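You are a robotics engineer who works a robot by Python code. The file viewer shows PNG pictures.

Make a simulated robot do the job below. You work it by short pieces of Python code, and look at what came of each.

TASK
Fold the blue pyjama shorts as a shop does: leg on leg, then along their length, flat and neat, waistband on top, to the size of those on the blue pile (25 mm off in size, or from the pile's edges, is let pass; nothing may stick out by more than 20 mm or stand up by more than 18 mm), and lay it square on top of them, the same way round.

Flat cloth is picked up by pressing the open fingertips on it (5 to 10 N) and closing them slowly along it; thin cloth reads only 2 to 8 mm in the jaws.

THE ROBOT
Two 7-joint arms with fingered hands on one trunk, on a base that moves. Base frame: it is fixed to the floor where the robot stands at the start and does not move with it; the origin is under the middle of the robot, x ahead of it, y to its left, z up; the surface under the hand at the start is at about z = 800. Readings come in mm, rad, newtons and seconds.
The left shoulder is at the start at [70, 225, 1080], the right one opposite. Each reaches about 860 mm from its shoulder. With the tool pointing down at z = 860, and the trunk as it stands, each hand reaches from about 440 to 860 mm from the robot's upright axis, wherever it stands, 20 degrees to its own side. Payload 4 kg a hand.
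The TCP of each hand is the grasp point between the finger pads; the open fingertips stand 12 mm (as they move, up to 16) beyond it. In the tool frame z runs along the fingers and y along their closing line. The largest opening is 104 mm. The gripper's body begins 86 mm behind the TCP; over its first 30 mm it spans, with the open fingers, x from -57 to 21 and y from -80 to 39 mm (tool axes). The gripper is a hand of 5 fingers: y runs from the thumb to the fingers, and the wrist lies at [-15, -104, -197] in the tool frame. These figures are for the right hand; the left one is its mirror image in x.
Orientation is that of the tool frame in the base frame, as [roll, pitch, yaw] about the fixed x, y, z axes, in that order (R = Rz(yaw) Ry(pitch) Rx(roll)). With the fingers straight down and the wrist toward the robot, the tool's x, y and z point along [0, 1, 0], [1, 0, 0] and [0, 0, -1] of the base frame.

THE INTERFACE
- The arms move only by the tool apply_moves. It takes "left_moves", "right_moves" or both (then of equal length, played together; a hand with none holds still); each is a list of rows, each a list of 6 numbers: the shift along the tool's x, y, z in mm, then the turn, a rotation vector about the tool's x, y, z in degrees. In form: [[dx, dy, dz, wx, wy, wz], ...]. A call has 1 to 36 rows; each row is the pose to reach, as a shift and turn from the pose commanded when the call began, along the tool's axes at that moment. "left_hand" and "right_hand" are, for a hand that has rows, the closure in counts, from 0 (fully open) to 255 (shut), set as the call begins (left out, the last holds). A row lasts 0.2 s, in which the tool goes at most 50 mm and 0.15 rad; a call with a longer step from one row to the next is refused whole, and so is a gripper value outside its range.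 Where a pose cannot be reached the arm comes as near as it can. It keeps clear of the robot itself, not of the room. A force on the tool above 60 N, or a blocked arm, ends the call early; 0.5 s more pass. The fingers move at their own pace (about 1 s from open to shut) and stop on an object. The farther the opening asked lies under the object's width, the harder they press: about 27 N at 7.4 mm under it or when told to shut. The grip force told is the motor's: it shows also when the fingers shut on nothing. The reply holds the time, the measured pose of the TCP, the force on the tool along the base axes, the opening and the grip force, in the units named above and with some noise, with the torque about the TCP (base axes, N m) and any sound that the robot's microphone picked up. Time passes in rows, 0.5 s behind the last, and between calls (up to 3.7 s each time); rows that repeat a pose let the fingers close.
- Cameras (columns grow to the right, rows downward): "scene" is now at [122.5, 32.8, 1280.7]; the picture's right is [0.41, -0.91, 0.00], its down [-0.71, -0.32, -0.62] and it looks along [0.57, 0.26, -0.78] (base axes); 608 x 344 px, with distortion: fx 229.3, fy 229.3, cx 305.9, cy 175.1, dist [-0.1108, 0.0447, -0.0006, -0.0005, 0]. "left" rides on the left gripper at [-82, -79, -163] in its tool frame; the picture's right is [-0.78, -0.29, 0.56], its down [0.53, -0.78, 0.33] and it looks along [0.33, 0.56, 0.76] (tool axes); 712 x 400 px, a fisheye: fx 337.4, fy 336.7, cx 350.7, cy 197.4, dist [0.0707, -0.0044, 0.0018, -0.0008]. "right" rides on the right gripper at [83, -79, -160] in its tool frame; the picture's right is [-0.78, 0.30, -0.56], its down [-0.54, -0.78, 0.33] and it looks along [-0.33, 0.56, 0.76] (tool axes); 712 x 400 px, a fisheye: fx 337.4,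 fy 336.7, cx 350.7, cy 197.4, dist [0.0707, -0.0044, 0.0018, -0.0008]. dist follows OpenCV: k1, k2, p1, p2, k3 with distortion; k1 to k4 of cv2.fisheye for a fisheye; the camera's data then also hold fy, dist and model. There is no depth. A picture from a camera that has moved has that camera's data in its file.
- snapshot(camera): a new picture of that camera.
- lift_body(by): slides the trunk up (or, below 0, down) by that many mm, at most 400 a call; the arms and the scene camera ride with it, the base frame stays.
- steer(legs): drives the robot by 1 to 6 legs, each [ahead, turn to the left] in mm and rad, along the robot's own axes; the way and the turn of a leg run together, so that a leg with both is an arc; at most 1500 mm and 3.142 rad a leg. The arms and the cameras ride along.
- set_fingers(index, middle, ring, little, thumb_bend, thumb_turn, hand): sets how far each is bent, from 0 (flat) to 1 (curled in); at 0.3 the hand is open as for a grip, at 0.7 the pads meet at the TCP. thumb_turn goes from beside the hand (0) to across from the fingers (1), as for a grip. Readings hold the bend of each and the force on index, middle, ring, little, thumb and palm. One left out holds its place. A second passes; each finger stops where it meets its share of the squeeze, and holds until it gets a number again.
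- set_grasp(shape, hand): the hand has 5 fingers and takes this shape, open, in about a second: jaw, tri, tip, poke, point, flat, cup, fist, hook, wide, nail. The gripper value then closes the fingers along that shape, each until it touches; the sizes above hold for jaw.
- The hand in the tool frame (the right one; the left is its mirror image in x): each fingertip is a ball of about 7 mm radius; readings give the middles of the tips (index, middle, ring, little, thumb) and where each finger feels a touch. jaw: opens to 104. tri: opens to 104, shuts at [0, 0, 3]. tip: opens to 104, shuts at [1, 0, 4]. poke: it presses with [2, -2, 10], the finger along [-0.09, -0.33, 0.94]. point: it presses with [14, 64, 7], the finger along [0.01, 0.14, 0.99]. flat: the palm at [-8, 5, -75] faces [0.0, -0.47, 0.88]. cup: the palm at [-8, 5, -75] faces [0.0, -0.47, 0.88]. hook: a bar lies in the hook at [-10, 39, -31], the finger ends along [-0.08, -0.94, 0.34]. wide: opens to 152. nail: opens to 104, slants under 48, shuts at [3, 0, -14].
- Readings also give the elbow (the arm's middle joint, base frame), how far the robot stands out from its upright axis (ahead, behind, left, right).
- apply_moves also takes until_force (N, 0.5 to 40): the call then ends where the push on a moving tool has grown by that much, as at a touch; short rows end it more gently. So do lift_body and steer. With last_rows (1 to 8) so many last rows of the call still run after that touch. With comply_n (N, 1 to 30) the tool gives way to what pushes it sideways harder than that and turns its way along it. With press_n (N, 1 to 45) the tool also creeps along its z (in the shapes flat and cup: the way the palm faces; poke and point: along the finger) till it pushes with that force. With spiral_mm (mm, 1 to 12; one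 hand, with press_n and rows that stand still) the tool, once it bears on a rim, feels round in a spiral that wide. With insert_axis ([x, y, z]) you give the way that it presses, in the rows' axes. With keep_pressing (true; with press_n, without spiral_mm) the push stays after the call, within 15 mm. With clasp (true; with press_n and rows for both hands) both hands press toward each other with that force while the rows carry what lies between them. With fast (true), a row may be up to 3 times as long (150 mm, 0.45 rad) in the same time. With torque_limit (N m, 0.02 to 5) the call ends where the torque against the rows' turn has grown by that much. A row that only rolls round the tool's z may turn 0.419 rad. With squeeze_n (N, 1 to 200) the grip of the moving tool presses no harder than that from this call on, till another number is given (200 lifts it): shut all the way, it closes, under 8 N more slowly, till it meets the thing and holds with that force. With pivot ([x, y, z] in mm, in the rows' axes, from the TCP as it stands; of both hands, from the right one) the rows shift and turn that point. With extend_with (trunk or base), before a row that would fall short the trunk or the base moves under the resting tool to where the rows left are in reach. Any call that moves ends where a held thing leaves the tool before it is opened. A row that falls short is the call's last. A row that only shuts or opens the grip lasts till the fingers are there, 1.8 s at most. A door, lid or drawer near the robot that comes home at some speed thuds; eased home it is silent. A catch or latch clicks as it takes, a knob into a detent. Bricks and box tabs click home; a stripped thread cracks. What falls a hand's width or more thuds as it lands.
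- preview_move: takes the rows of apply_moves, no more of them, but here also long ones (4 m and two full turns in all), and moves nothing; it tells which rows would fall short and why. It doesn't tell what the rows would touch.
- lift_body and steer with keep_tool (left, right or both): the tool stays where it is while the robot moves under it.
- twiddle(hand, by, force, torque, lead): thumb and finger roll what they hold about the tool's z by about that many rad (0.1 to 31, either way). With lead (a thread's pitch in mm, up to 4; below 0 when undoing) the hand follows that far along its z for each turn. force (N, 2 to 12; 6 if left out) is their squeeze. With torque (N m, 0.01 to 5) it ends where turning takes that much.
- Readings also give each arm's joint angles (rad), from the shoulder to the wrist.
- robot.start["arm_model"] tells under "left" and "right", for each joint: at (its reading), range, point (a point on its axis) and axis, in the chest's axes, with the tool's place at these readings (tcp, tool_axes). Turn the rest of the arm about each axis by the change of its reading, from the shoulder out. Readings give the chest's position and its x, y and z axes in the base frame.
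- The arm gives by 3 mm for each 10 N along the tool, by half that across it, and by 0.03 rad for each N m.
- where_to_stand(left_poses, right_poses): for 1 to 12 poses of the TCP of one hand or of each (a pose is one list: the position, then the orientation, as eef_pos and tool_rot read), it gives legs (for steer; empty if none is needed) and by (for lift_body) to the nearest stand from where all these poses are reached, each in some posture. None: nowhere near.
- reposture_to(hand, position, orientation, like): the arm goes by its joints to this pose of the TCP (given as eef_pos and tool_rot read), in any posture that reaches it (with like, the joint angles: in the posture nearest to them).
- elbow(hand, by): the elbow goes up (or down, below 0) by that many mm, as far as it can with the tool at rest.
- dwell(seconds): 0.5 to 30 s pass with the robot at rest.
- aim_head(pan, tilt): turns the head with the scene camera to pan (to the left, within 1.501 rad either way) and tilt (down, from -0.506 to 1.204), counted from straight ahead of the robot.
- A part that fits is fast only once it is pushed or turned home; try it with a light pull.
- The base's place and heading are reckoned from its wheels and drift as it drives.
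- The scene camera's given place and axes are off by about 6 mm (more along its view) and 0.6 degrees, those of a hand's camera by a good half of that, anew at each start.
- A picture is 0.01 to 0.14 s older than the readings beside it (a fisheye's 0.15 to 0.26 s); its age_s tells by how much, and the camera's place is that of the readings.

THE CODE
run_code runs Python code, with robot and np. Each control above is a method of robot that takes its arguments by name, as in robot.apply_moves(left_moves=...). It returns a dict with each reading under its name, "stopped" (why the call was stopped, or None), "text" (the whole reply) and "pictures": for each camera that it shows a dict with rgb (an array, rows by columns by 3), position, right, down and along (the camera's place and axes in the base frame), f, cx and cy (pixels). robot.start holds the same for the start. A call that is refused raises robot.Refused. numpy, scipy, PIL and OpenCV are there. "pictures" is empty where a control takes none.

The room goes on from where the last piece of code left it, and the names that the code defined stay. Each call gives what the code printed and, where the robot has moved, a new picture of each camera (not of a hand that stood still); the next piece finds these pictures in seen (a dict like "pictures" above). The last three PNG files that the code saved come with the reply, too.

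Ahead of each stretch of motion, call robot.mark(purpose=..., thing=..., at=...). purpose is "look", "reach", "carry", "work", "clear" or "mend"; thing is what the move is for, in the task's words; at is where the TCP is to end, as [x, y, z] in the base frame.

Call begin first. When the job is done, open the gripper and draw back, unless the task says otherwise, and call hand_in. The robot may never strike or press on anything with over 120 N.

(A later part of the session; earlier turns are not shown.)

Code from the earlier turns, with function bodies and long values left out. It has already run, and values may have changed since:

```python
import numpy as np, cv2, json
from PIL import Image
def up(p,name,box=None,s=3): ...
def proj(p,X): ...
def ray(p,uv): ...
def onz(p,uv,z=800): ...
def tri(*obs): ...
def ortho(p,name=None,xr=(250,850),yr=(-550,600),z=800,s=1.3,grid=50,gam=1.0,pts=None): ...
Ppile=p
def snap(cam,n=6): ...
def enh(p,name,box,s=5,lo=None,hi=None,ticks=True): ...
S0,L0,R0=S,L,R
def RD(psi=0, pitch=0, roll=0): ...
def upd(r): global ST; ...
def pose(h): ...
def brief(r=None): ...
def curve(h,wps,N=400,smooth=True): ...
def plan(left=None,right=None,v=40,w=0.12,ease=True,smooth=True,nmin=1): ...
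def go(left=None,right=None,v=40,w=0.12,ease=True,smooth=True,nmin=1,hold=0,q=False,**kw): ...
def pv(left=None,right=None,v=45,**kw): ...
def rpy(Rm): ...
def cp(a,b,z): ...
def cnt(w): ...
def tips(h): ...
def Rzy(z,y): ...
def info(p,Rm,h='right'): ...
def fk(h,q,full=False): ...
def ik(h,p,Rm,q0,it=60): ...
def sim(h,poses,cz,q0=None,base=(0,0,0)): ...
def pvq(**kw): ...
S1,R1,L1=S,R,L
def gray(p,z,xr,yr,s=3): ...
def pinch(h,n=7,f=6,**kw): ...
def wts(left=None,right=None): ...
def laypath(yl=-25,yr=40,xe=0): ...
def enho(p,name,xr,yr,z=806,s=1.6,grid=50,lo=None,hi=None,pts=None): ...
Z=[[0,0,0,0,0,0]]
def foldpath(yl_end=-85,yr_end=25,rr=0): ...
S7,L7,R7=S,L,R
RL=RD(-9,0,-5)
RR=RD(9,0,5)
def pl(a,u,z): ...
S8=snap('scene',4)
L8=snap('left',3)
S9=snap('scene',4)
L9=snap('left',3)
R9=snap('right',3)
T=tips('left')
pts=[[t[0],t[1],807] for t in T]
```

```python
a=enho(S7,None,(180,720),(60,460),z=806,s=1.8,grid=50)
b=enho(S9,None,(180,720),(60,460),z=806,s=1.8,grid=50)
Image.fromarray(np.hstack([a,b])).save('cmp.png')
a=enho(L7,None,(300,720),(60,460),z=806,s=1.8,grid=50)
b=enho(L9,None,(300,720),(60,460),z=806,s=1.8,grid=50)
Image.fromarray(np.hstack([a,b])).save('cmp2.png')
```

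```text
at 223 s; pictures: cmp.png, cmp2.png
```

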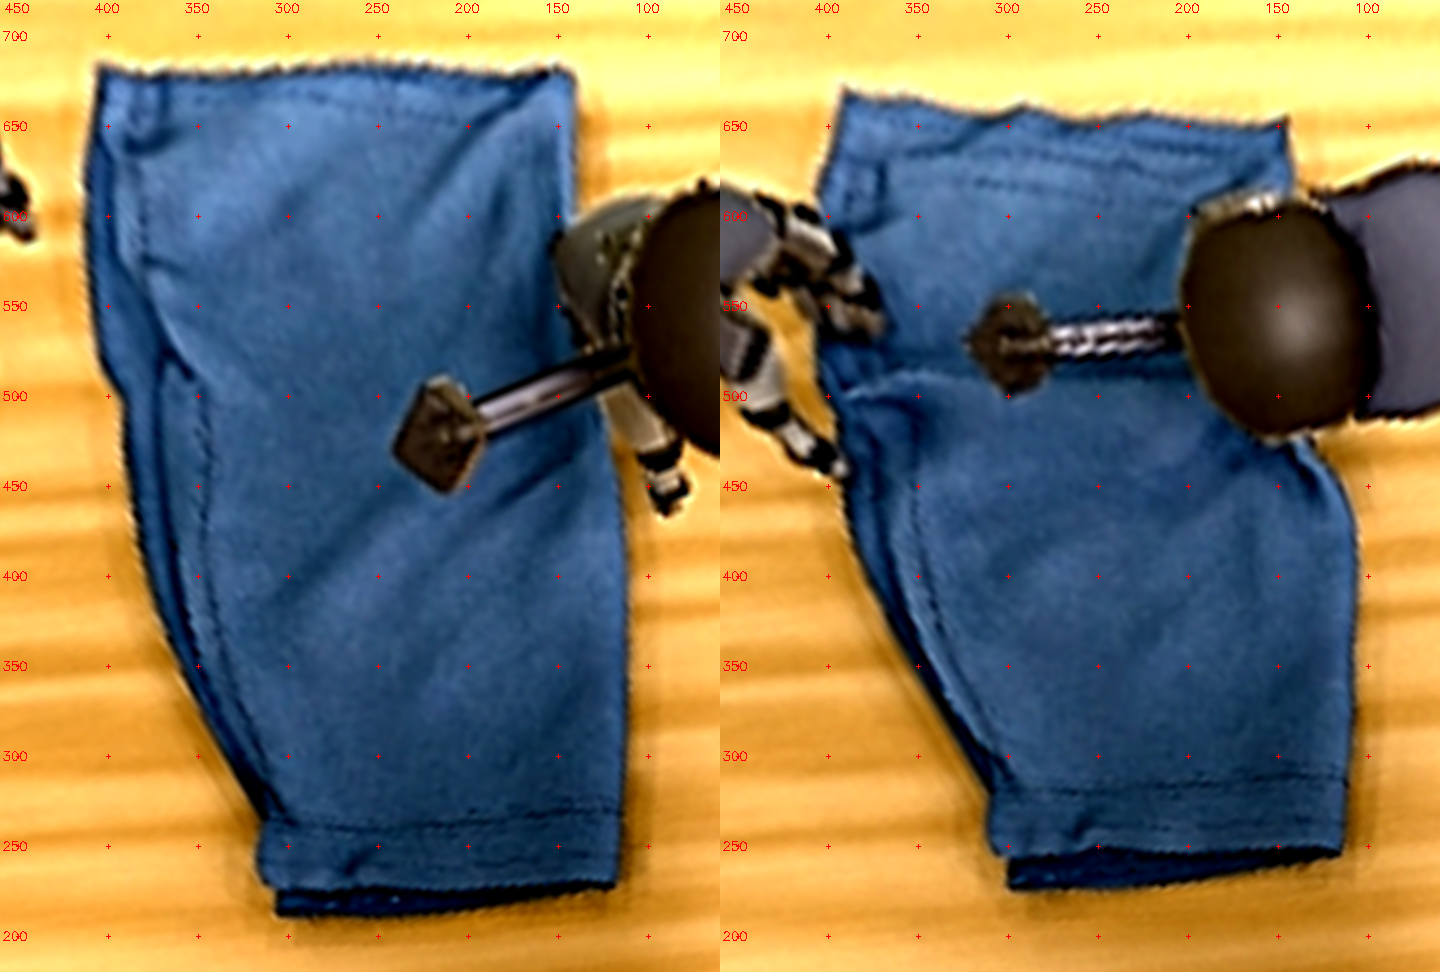

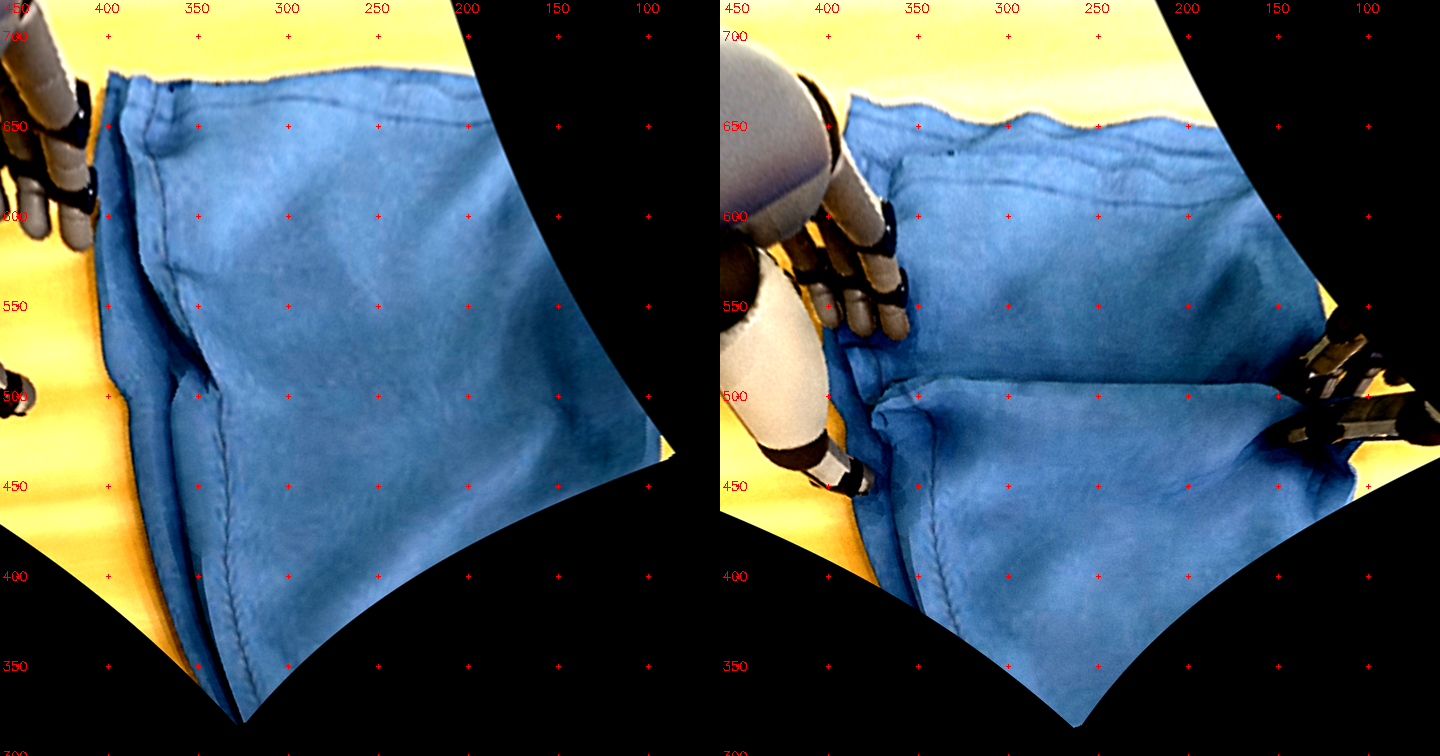

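```python
f=lambda u,v:(220+u/4,130+v/4)
for z in (810,820):
    print(z,[onz(L9,f(*uv),z).round(0).tolist() for uv in [(430,428),(490,480),(560,528),(590,550),(610,580),(690,600),(725,680),(800,790)]])
print([onz(L9,f(*uv),803).round(0).tolist() for uv in [(362,420),(460,588),(530,622),(572,700),(670,840),(780,950)]])
print(L9['position'])
Rp=RD(18,0,0)
for w in (50,):
    c=np.array([474,384,815.]); h=w/2+7
    print([ (c+Rp@np.array(t)).round(0).tolist() for t in ([-6,h,4],[11,h,5],[28,h,1],[0,-h,3])])
pvq(left=[([474,384,824],Rp)],v=8)
```

```text
810 [[524.0, 389.0, 810.0], [508.0, 384.0, 810.0], [493.0, 377.0, 810.0], [487.0, 374.0, 810.0], [481.0, 374.0, 810.0], [470.0, 364.0, 810.0], [457.0, 366.0, 810.0], [437.0, 365.0, 810.0]]
820 [[518.0, 386.0, 820.0], [503.0, 380.0, 820.0], [488.0, 374.0, 820.0], [482.0, 371.0, 820.0], [476.0, 371.0, 820.0], [466.0, 362.0, 820.0], [453.0, 364.0, 820.0], [435.0, 362.0, 820.0]]
[[540.0, 404.0, 803.0], [499.0, 400.0, 803.0], [486.0, 392.0, 803.0], [470.0, 391.0, 803.0], [443.0, 388.0, 803.0], [420.0, 381.0, 803.0]]
[397.  317.3 998.7]
[[506.0, 388.0, 811.0], [501.0, 404.0, 810.0], [496.0, 421.0, 814.0], [444.0, 374.0, 812.0]]
5 ['every row is in reach']
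at 223 s; pictures: scene
```

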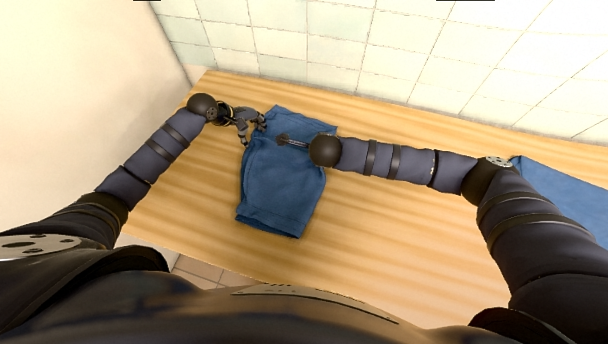

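```python
robot.mark(purpose="mend",thing="blue pyjama shorts",at=[473,385,814])
Rp=RD(18,0,0)
r=go(left=[([482,379,840],RD(2,0,-3)),([474,387,836],Rp),([473,385.5,819],Rp)],v=9,left_hand=cnt(50))
print(tips('left'))
L10=snap('left',3); R10=snap('right',3)
enh(L10,'l10.png',(250,150,500,380),5)
enh(R10,'r10.png',(0,0,200,140),6)
```

```text
t 225.2 stopped None
left [472.7, 385.1, 818.4] [-3.14, 0.0, 1.883] F [-1.6, -0.8, 0.6] w 49.3 g 0.0 ff [0.0, 0.0, 0.0, 0.0, 0.1, 0.0] elb [72.0, 444.0, 970.0]
right [488.5, 154.1, 824.1] [3.136, -0.087, 1.723] F [-1.5, 2.2, 3.4] w 0.0 g 26.9 ff [0.0, 0.1, 0.0, 0.1, 0.1, 0.0] elb [412.0, -201.0, 1062.0]
["left joints allow a turn about the tool's z of: [3.316, -2.094]"]
[[504.7 388.9 814.6]
 [499.6 405.1 815. ]
 [495.5 421.  818.5]
 [492.9 437.  830.5]
 [441.7 375.2 816. ]]
at 225 s; pictures: scene, left, l10.png, r10.png
```

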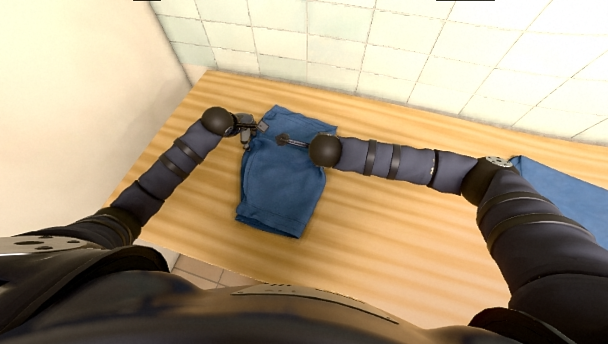

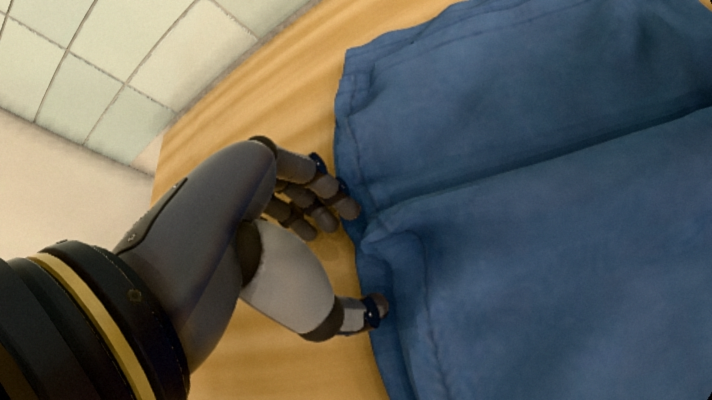

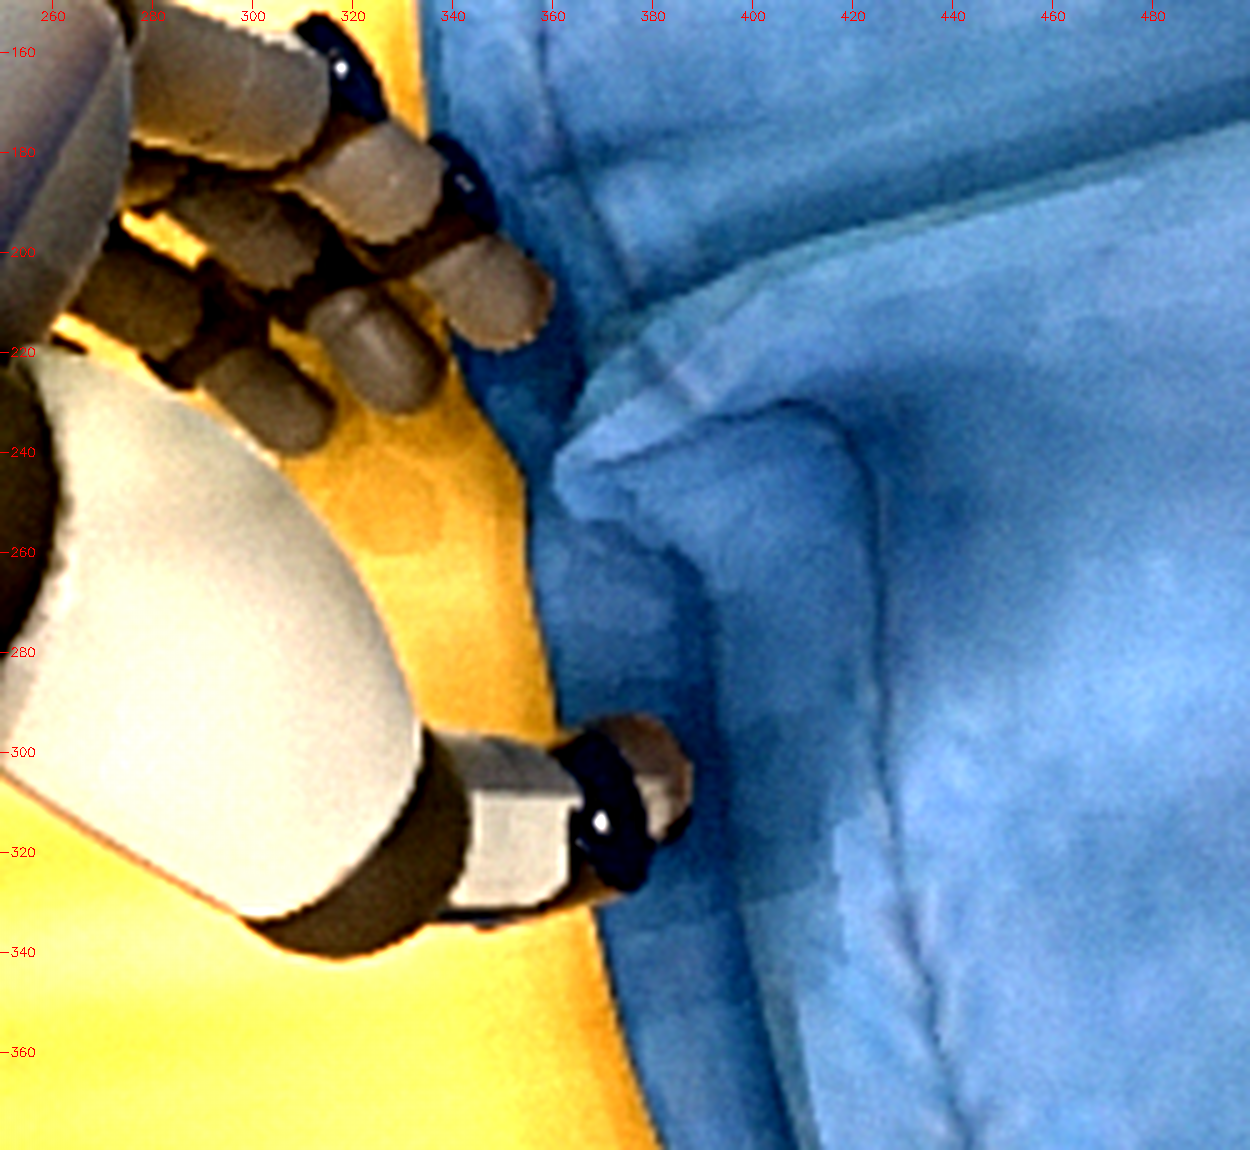

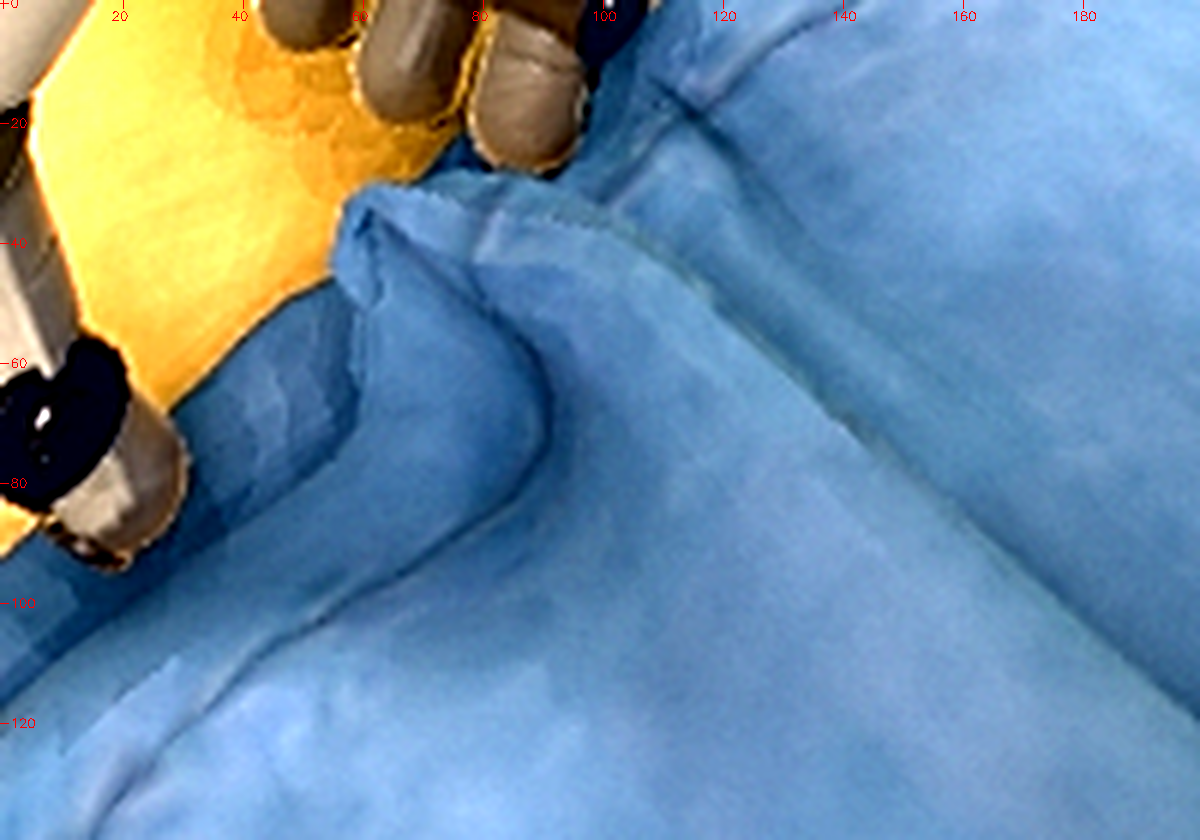

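```python
robot.mark(purpose="mend",thing="blue pyjama shorts",at=[473,385,812])
r=upd(robot.apply_moves(left_moves=Z*4,press_n=6)); brief(r); print(tips('left'))
r=upd(robot.apply_moves(left_moves=Z*5,press_n=6,left_hand=255)); brief(r); print(tips('left'))
L11=snap('left',3); R11=snap('right',3)
enh(L11,'l11.png',(250,150,500,380),5)
enh(R11,'r11.png',(0,0,200,140),6)
```

```text
t 226.5 stopped None
left [472.8, 385.0, 813.3] [3.14, 0.0, 1.881] F [-2.2, 0.0, 4.6] w 49.9 g 0.1 ff [0.0, 0.1, 0.1, 0.0, 0.0, 0.0] elb [71.0, 443.0, 969.0]
right [488.2, 153.9, 824.2] [3.135, -0.087, 1.723] F [-1.5, 2.3, 3.5] w 0.0 g 26.6 ff [0.0, 0.0, 0.0, 0.0, 0.0, 0.1] elb [412.0, -201.0, 1062.0]
["left joints allow a turn about the tool's z of: [3.316, -3.316]"]
[[504.8 388.7 809.7]
 [499.8 405.  810.1]
 [495.6 420.9 813.6]
 [493.  436.8 825.6]
 [441.8 375.2 810.7]]
t 228.0 stopped None
left [473.8, 384.5, 813.6] [3.138, 0.002, 1.881] F [-1.4, -0.7, 7.6] w 17.8 g 0.0 ff [0.0, 0.0, 0.1, 0.0, 0.0, 0.0] elb [71.0, 443.0, 969.0]
right [488.0, 153.6, 824.3] [3.135, -0.087, 1.723] F [-1.0, 1.3, 3.3] w 0.0 g 26.9 ff [0.0, 0.1, 0.0, 0.1, 0.0, 0.1] elb [412.0, -201.0, 1062.0]
["left joints allow a turn about the tool's z of: [3.316, -3.316]"]
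[[492.6 384.1 808.7]
 [482.  399.3 809.5]
 [477.2 414.3 813. ]
 [473.6 429.2 825.2]
 [452.6 377.7 809.7]]
at 229 s; pictures: scene, left, l11.png, r11.png
```

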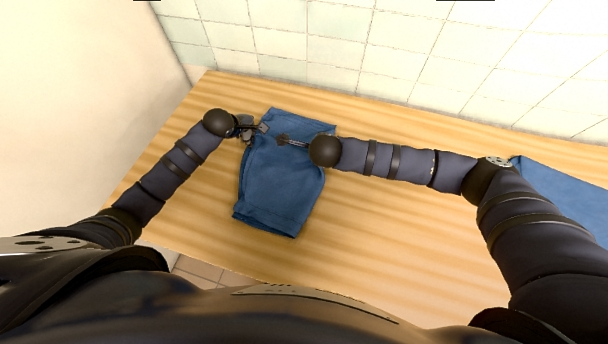

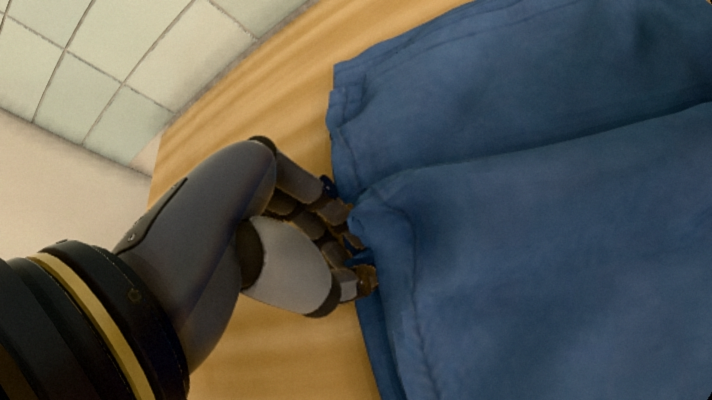

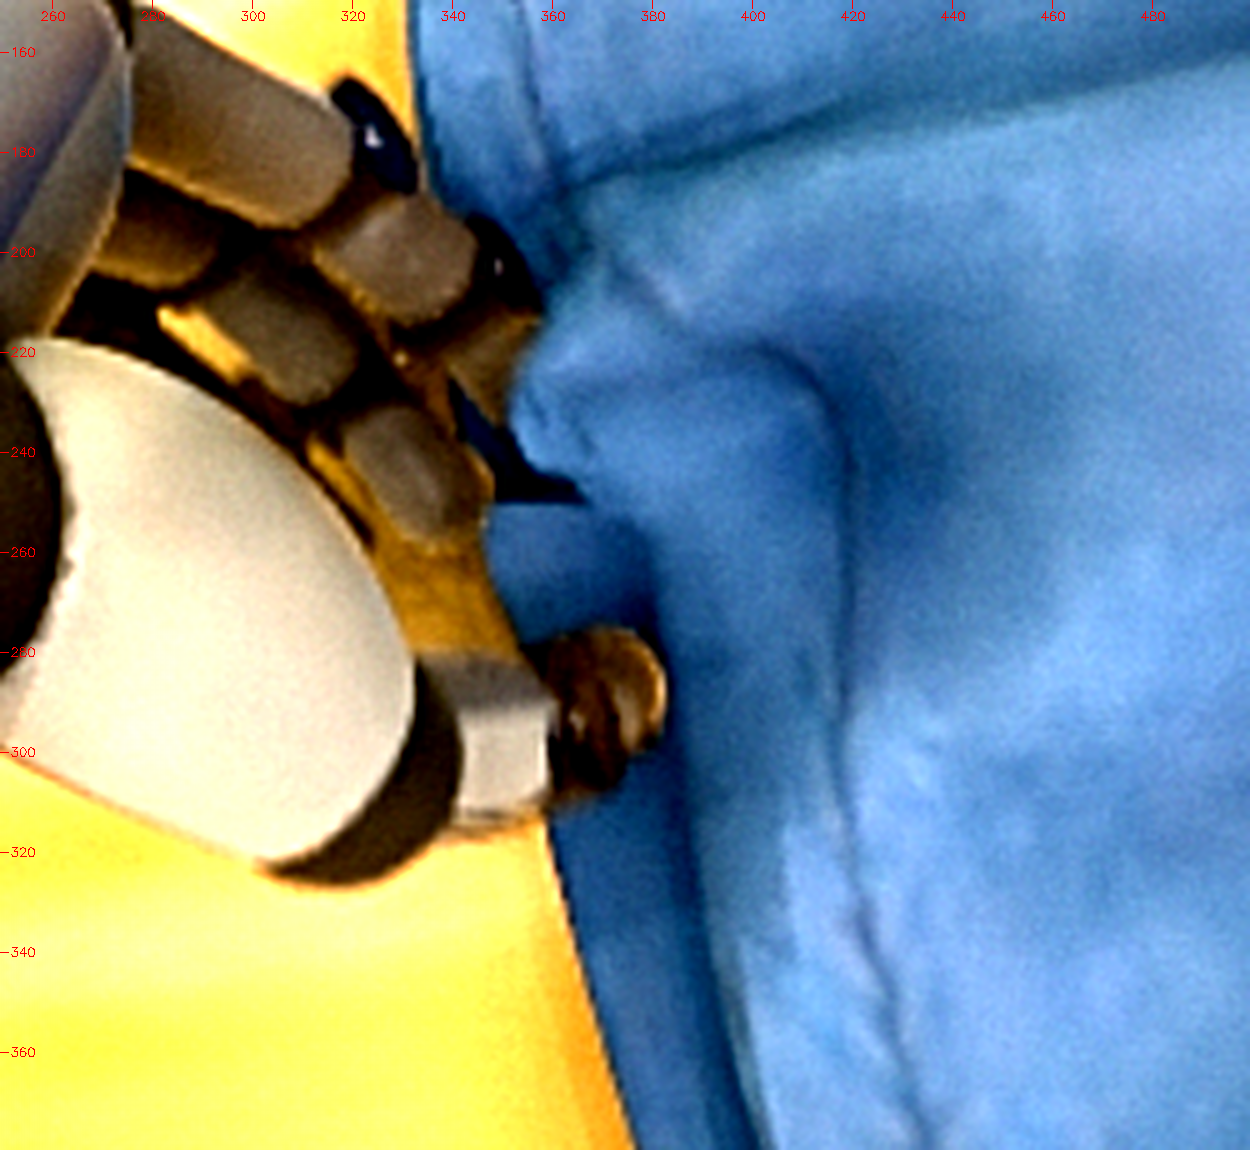

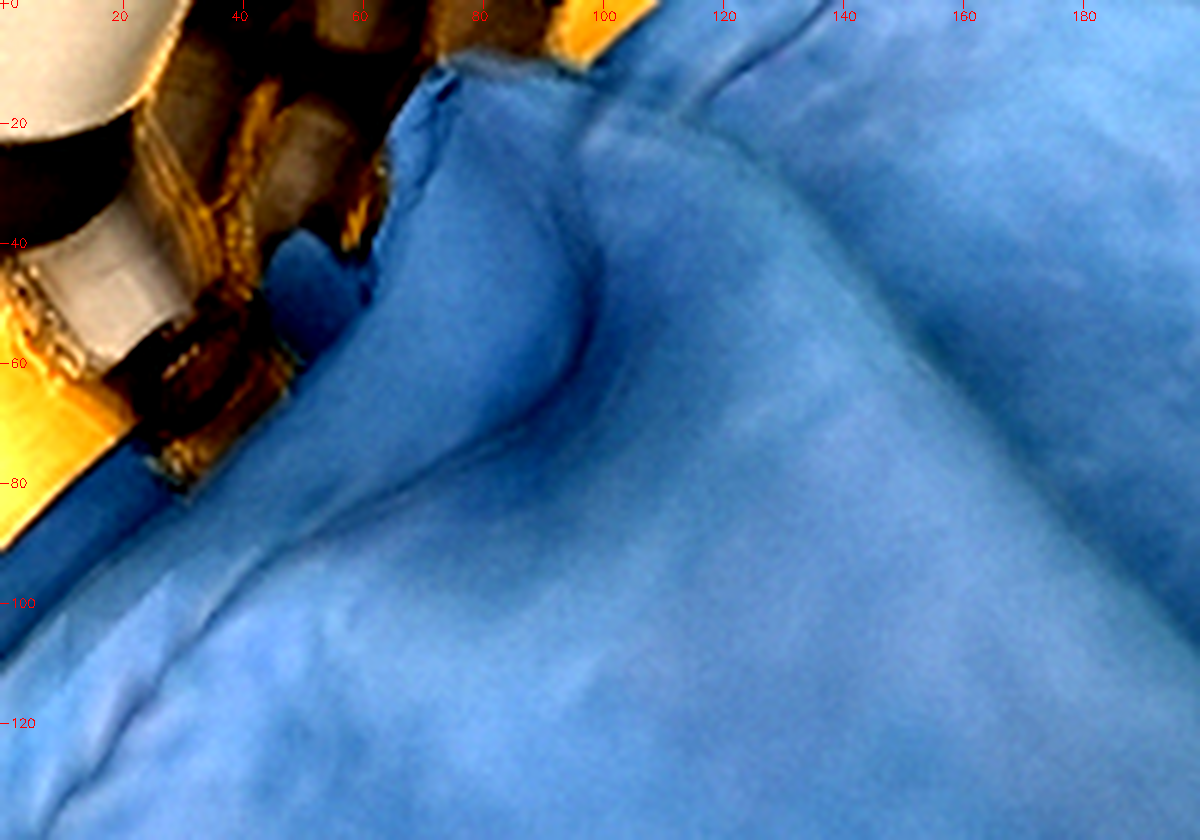

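```python
r=upd(robot.snapshot(camera='left')); brief(r); print(tips('left'))
L11=snap('left',3); R11=snap('right',3); S11=snap('scene',3)
enh(L11,'l11.png',(250,150,500,380),5)
enh(R11,'r11.png',(0,0,200,140),6)
_=enho(S11,'s11o.png',(150,750),(0,500),z=806,s=1.6,grid=50)
```

```text
t None stopped None
['taken']
[[492.6 384.1 808.7]
 [482.  399.3 809.5]
 [477.2 414.3 813. ]
 [473.6 429.2 825.2]
 [452.6 377.7 809.7]]
at 230 s; pictures: l11.png, r11.png, s11o.png
```

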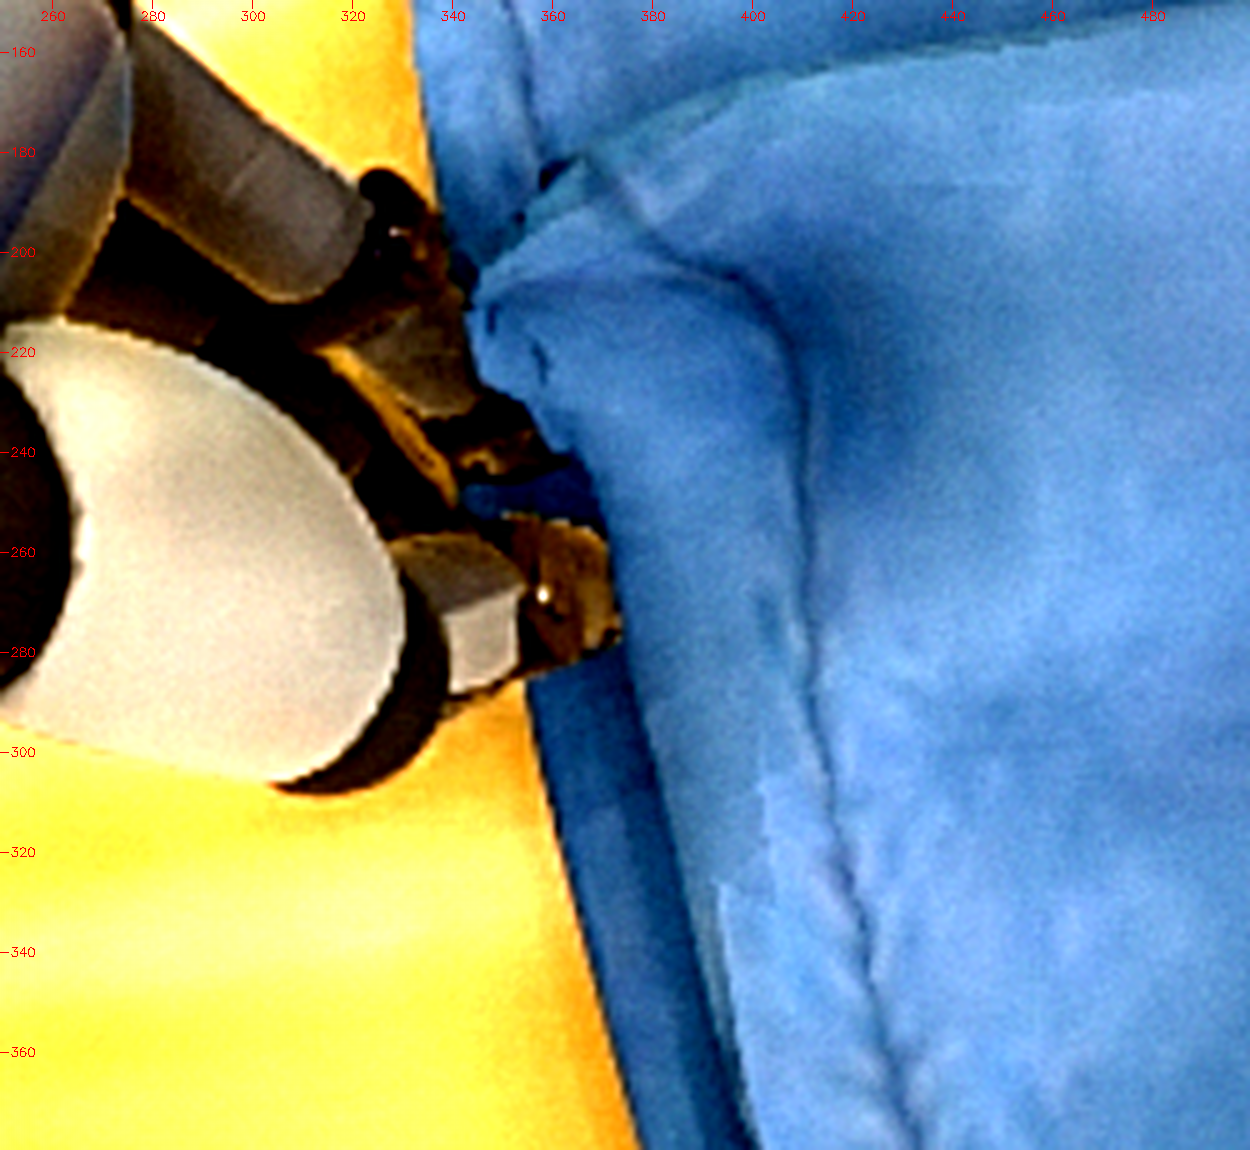

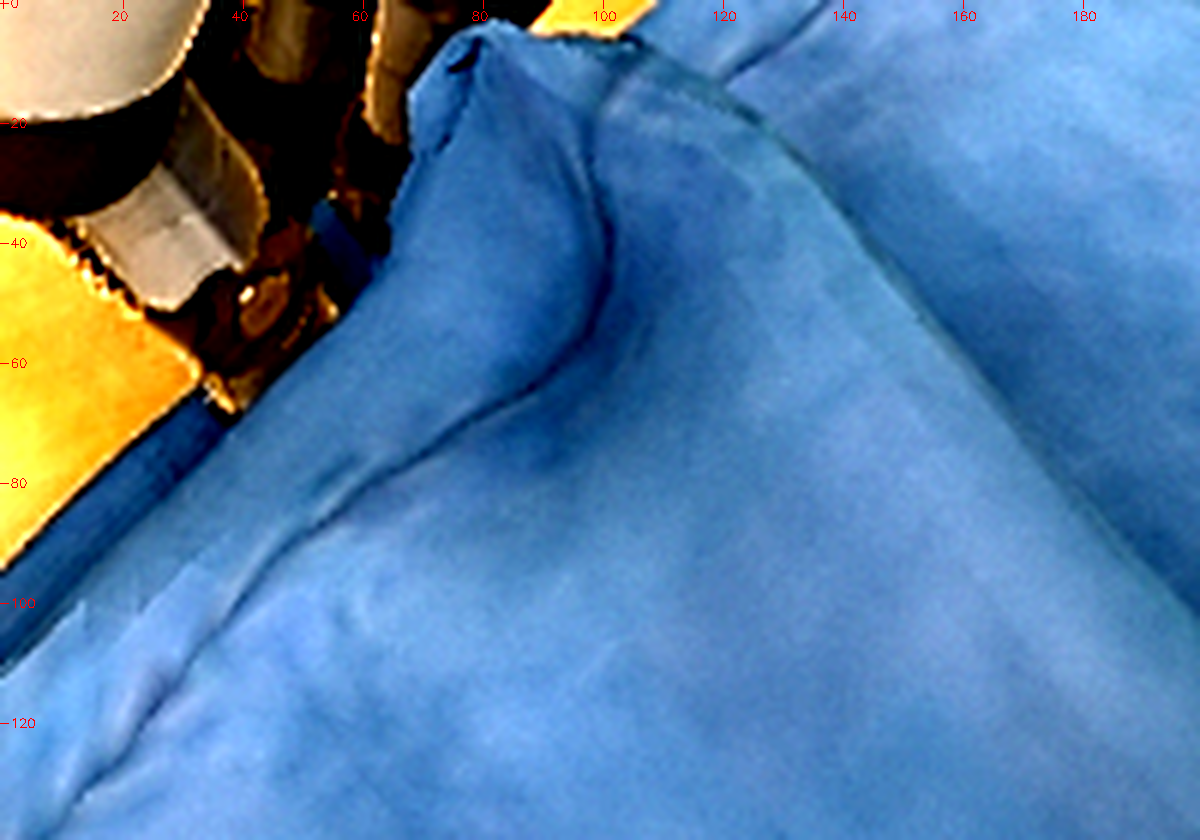

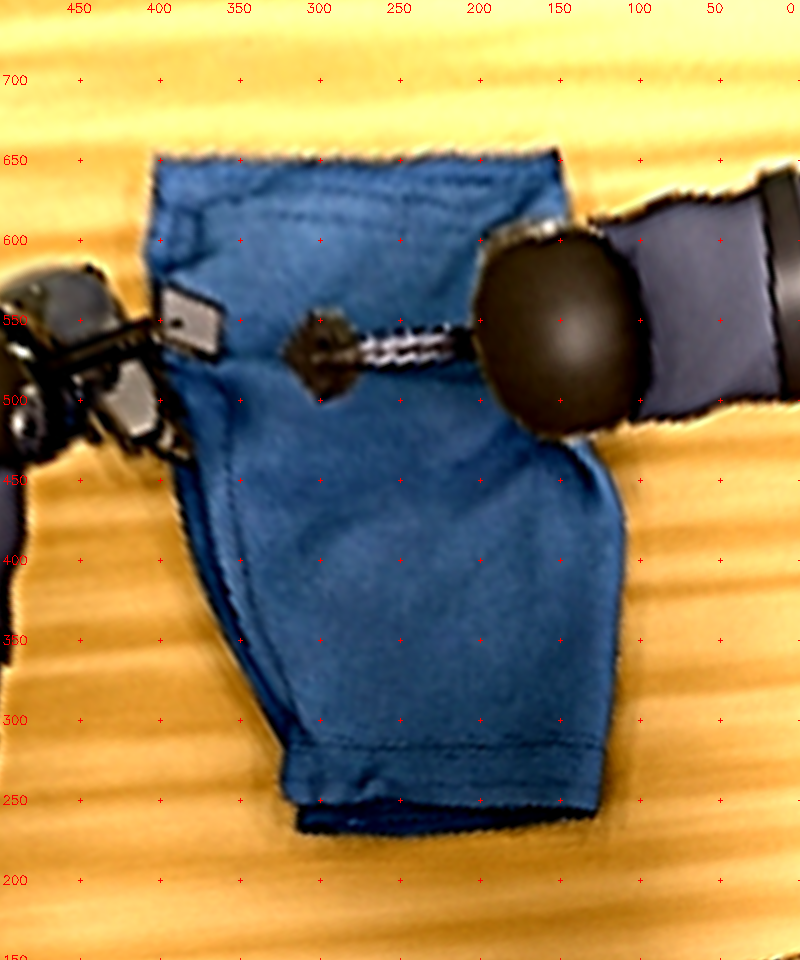

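```python
robot.mark(purpose="work",thing="blue pyjama shorts",at=[484,384,900])
r=go(left=[([475,384.5,825],RD(18,0,0)),([484,384,900],RD(4,0,-3))],right=[([488,154,830],RR),([488,154,902],RR)],v=14)
print(tips('left'))
L12=snap('left',3); R12=snap('right',3); S12=snap('scene',3)
up(L12,'l12.png',(0,0,712,400),2)
up(R12,'r12.png',(0,0,712,400),2)
enh(S12,'s12.png',(200,80,380,260),6)
```

```text
t 231.8 stopped None
left [484.2, 384.6, 896.0] [-3.138, 0.047, 1.646] F [-2.0, -1.1, 0.3] w 0.0 g 27.2 ff [0.1, 0.0, 0.1, 0.0, 0.0, 0.0] elb [90.0, 473.0, 1003.0]
right [489.0, 154.1, 899.5] [-3.14, -0.085, 1.731] F [-1.4, 0.7, -3.2] w 0.0 g 26.8 ff [0.0, 0.0, 0.1, 0.0, 0.0, 0.0] elb [429.0, -203.0, 1098.0]
["left joints allow a turn about the tool's z of: [3.142, -1.222]", "right joints allow a turn about the tool's z of: [4.887, -1.222]"]
[[493.4 376.8 890.5]
 [476.4 394.6 895.1]
 [481.8 411.5 893.4]
 [482.8 427.5 905.7]
 [480.6 382.7 894.5]]
at 232 s; pictures: scene, right, left, l12.png, r12.png, s12.png
```

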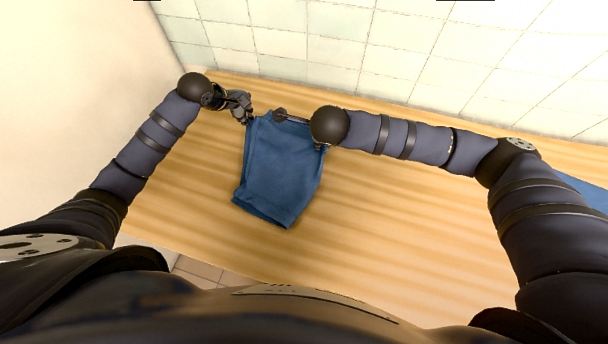

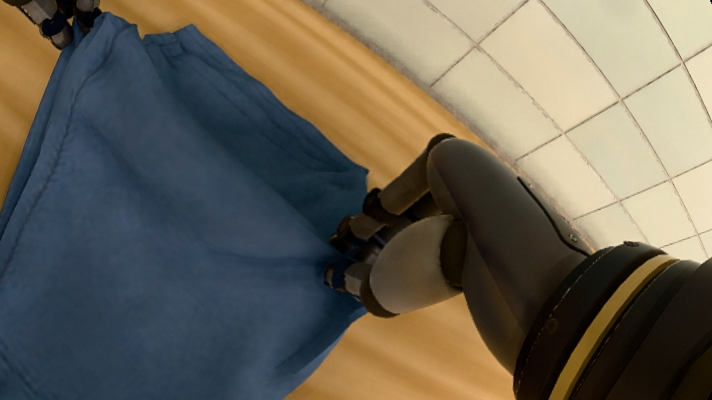

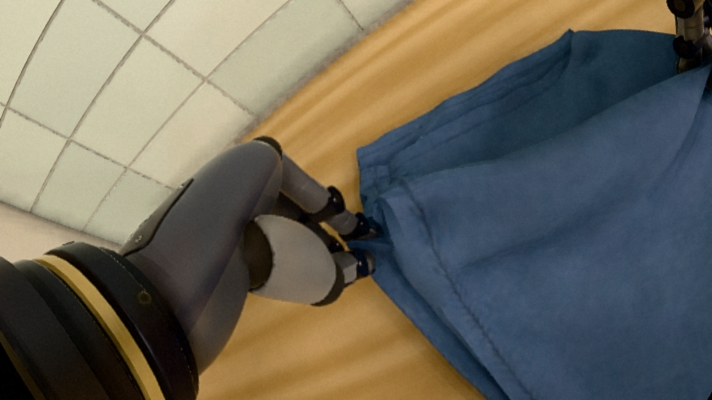

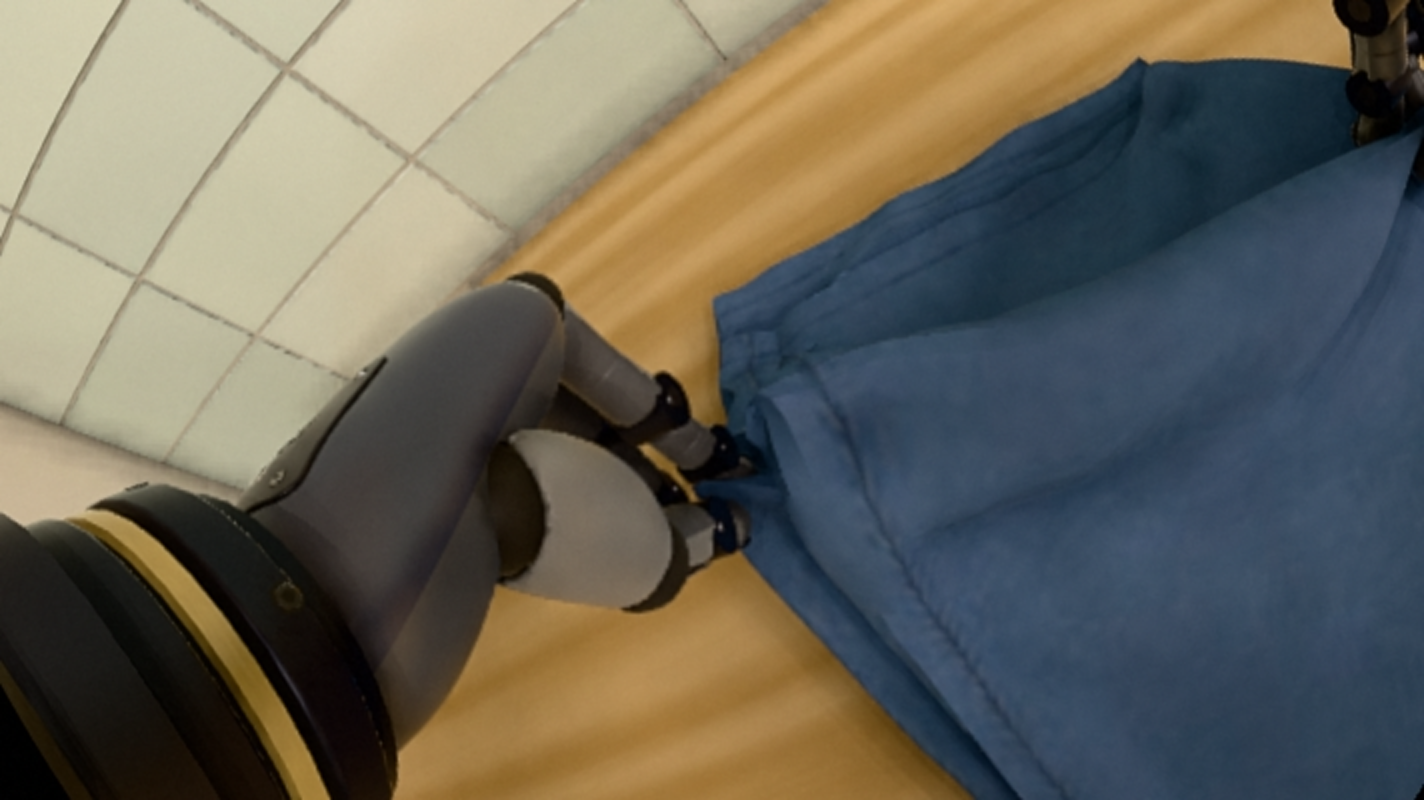

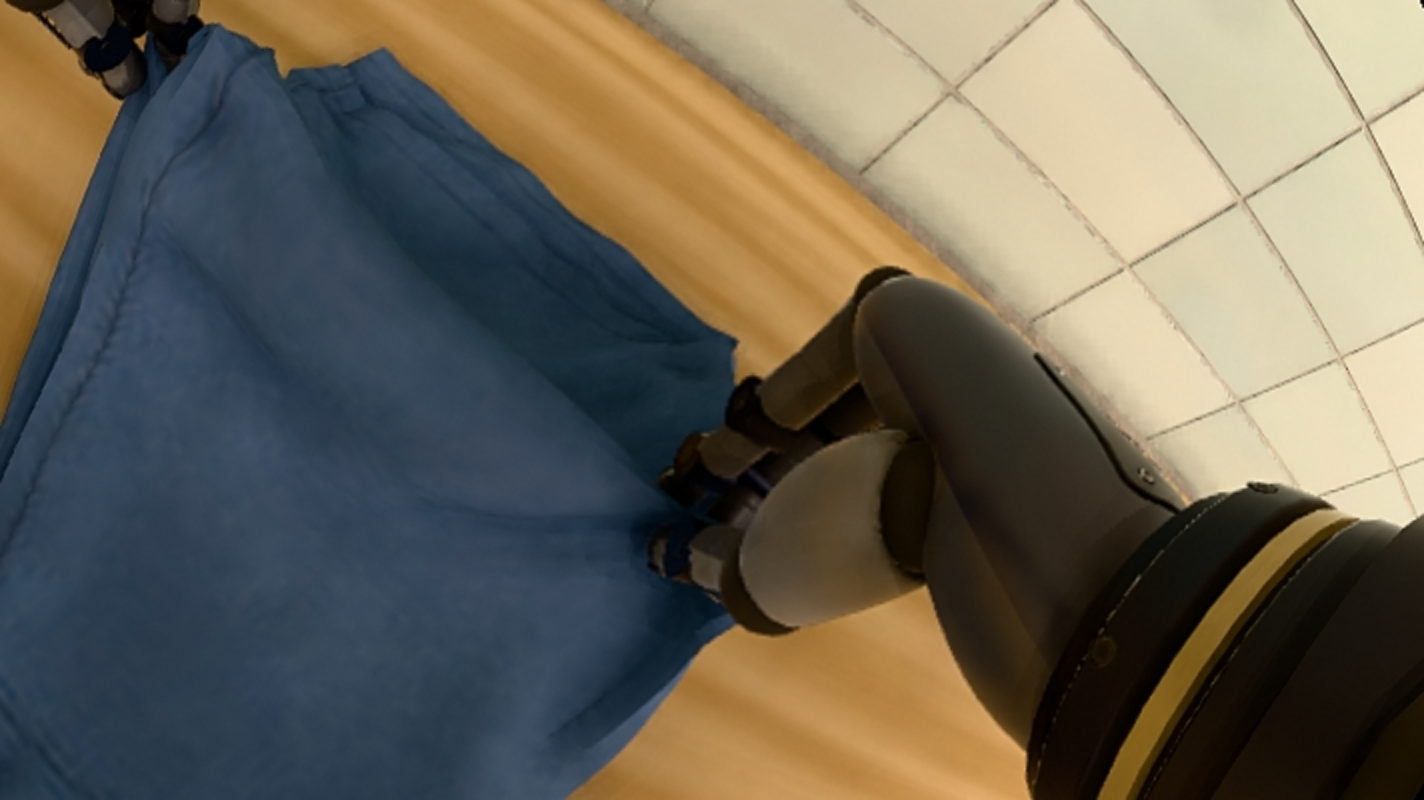

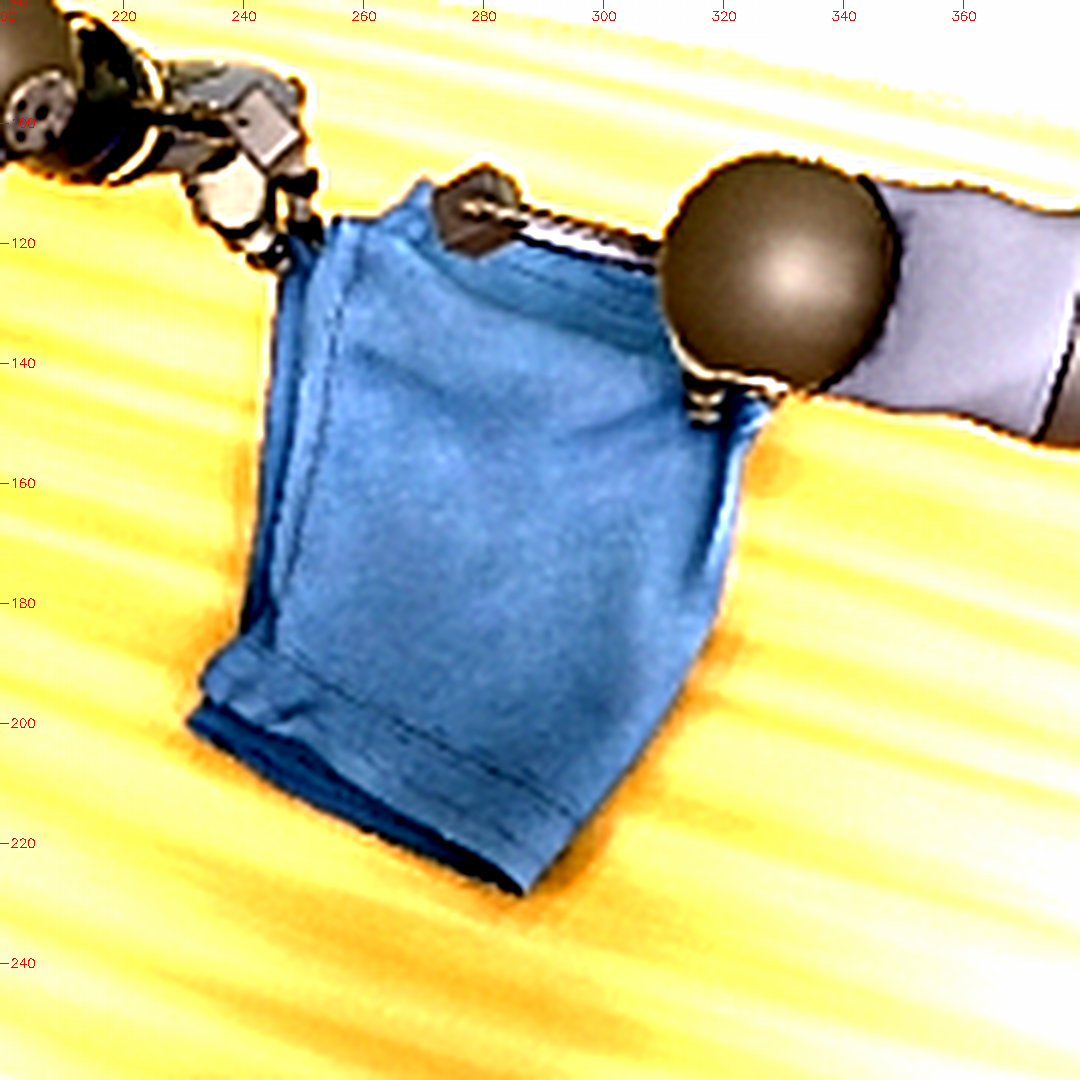

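```python
up(S1,'a.png',(0,0,608,344),2.2); up(Ppile,'b.png',(0,0,608,344),2.2); up(S0,'c.png',(0,0,608,344),2.2)
for p in (S1,Ppile,S0): print(p['position'],p['along'])
```

```text
[ 119.8   21.6 1473. ] [ 0.5165  0.1595 -0.8413]
[ 118.6  -33.1 1276.5] [ 0.523  -0.2536 -0.8137]
[ 118.6  -33.1 1276.5] [ 0.523  -0.2536 -0.8137]
at 232 s; pictures: a.png, b.png, c.png
```

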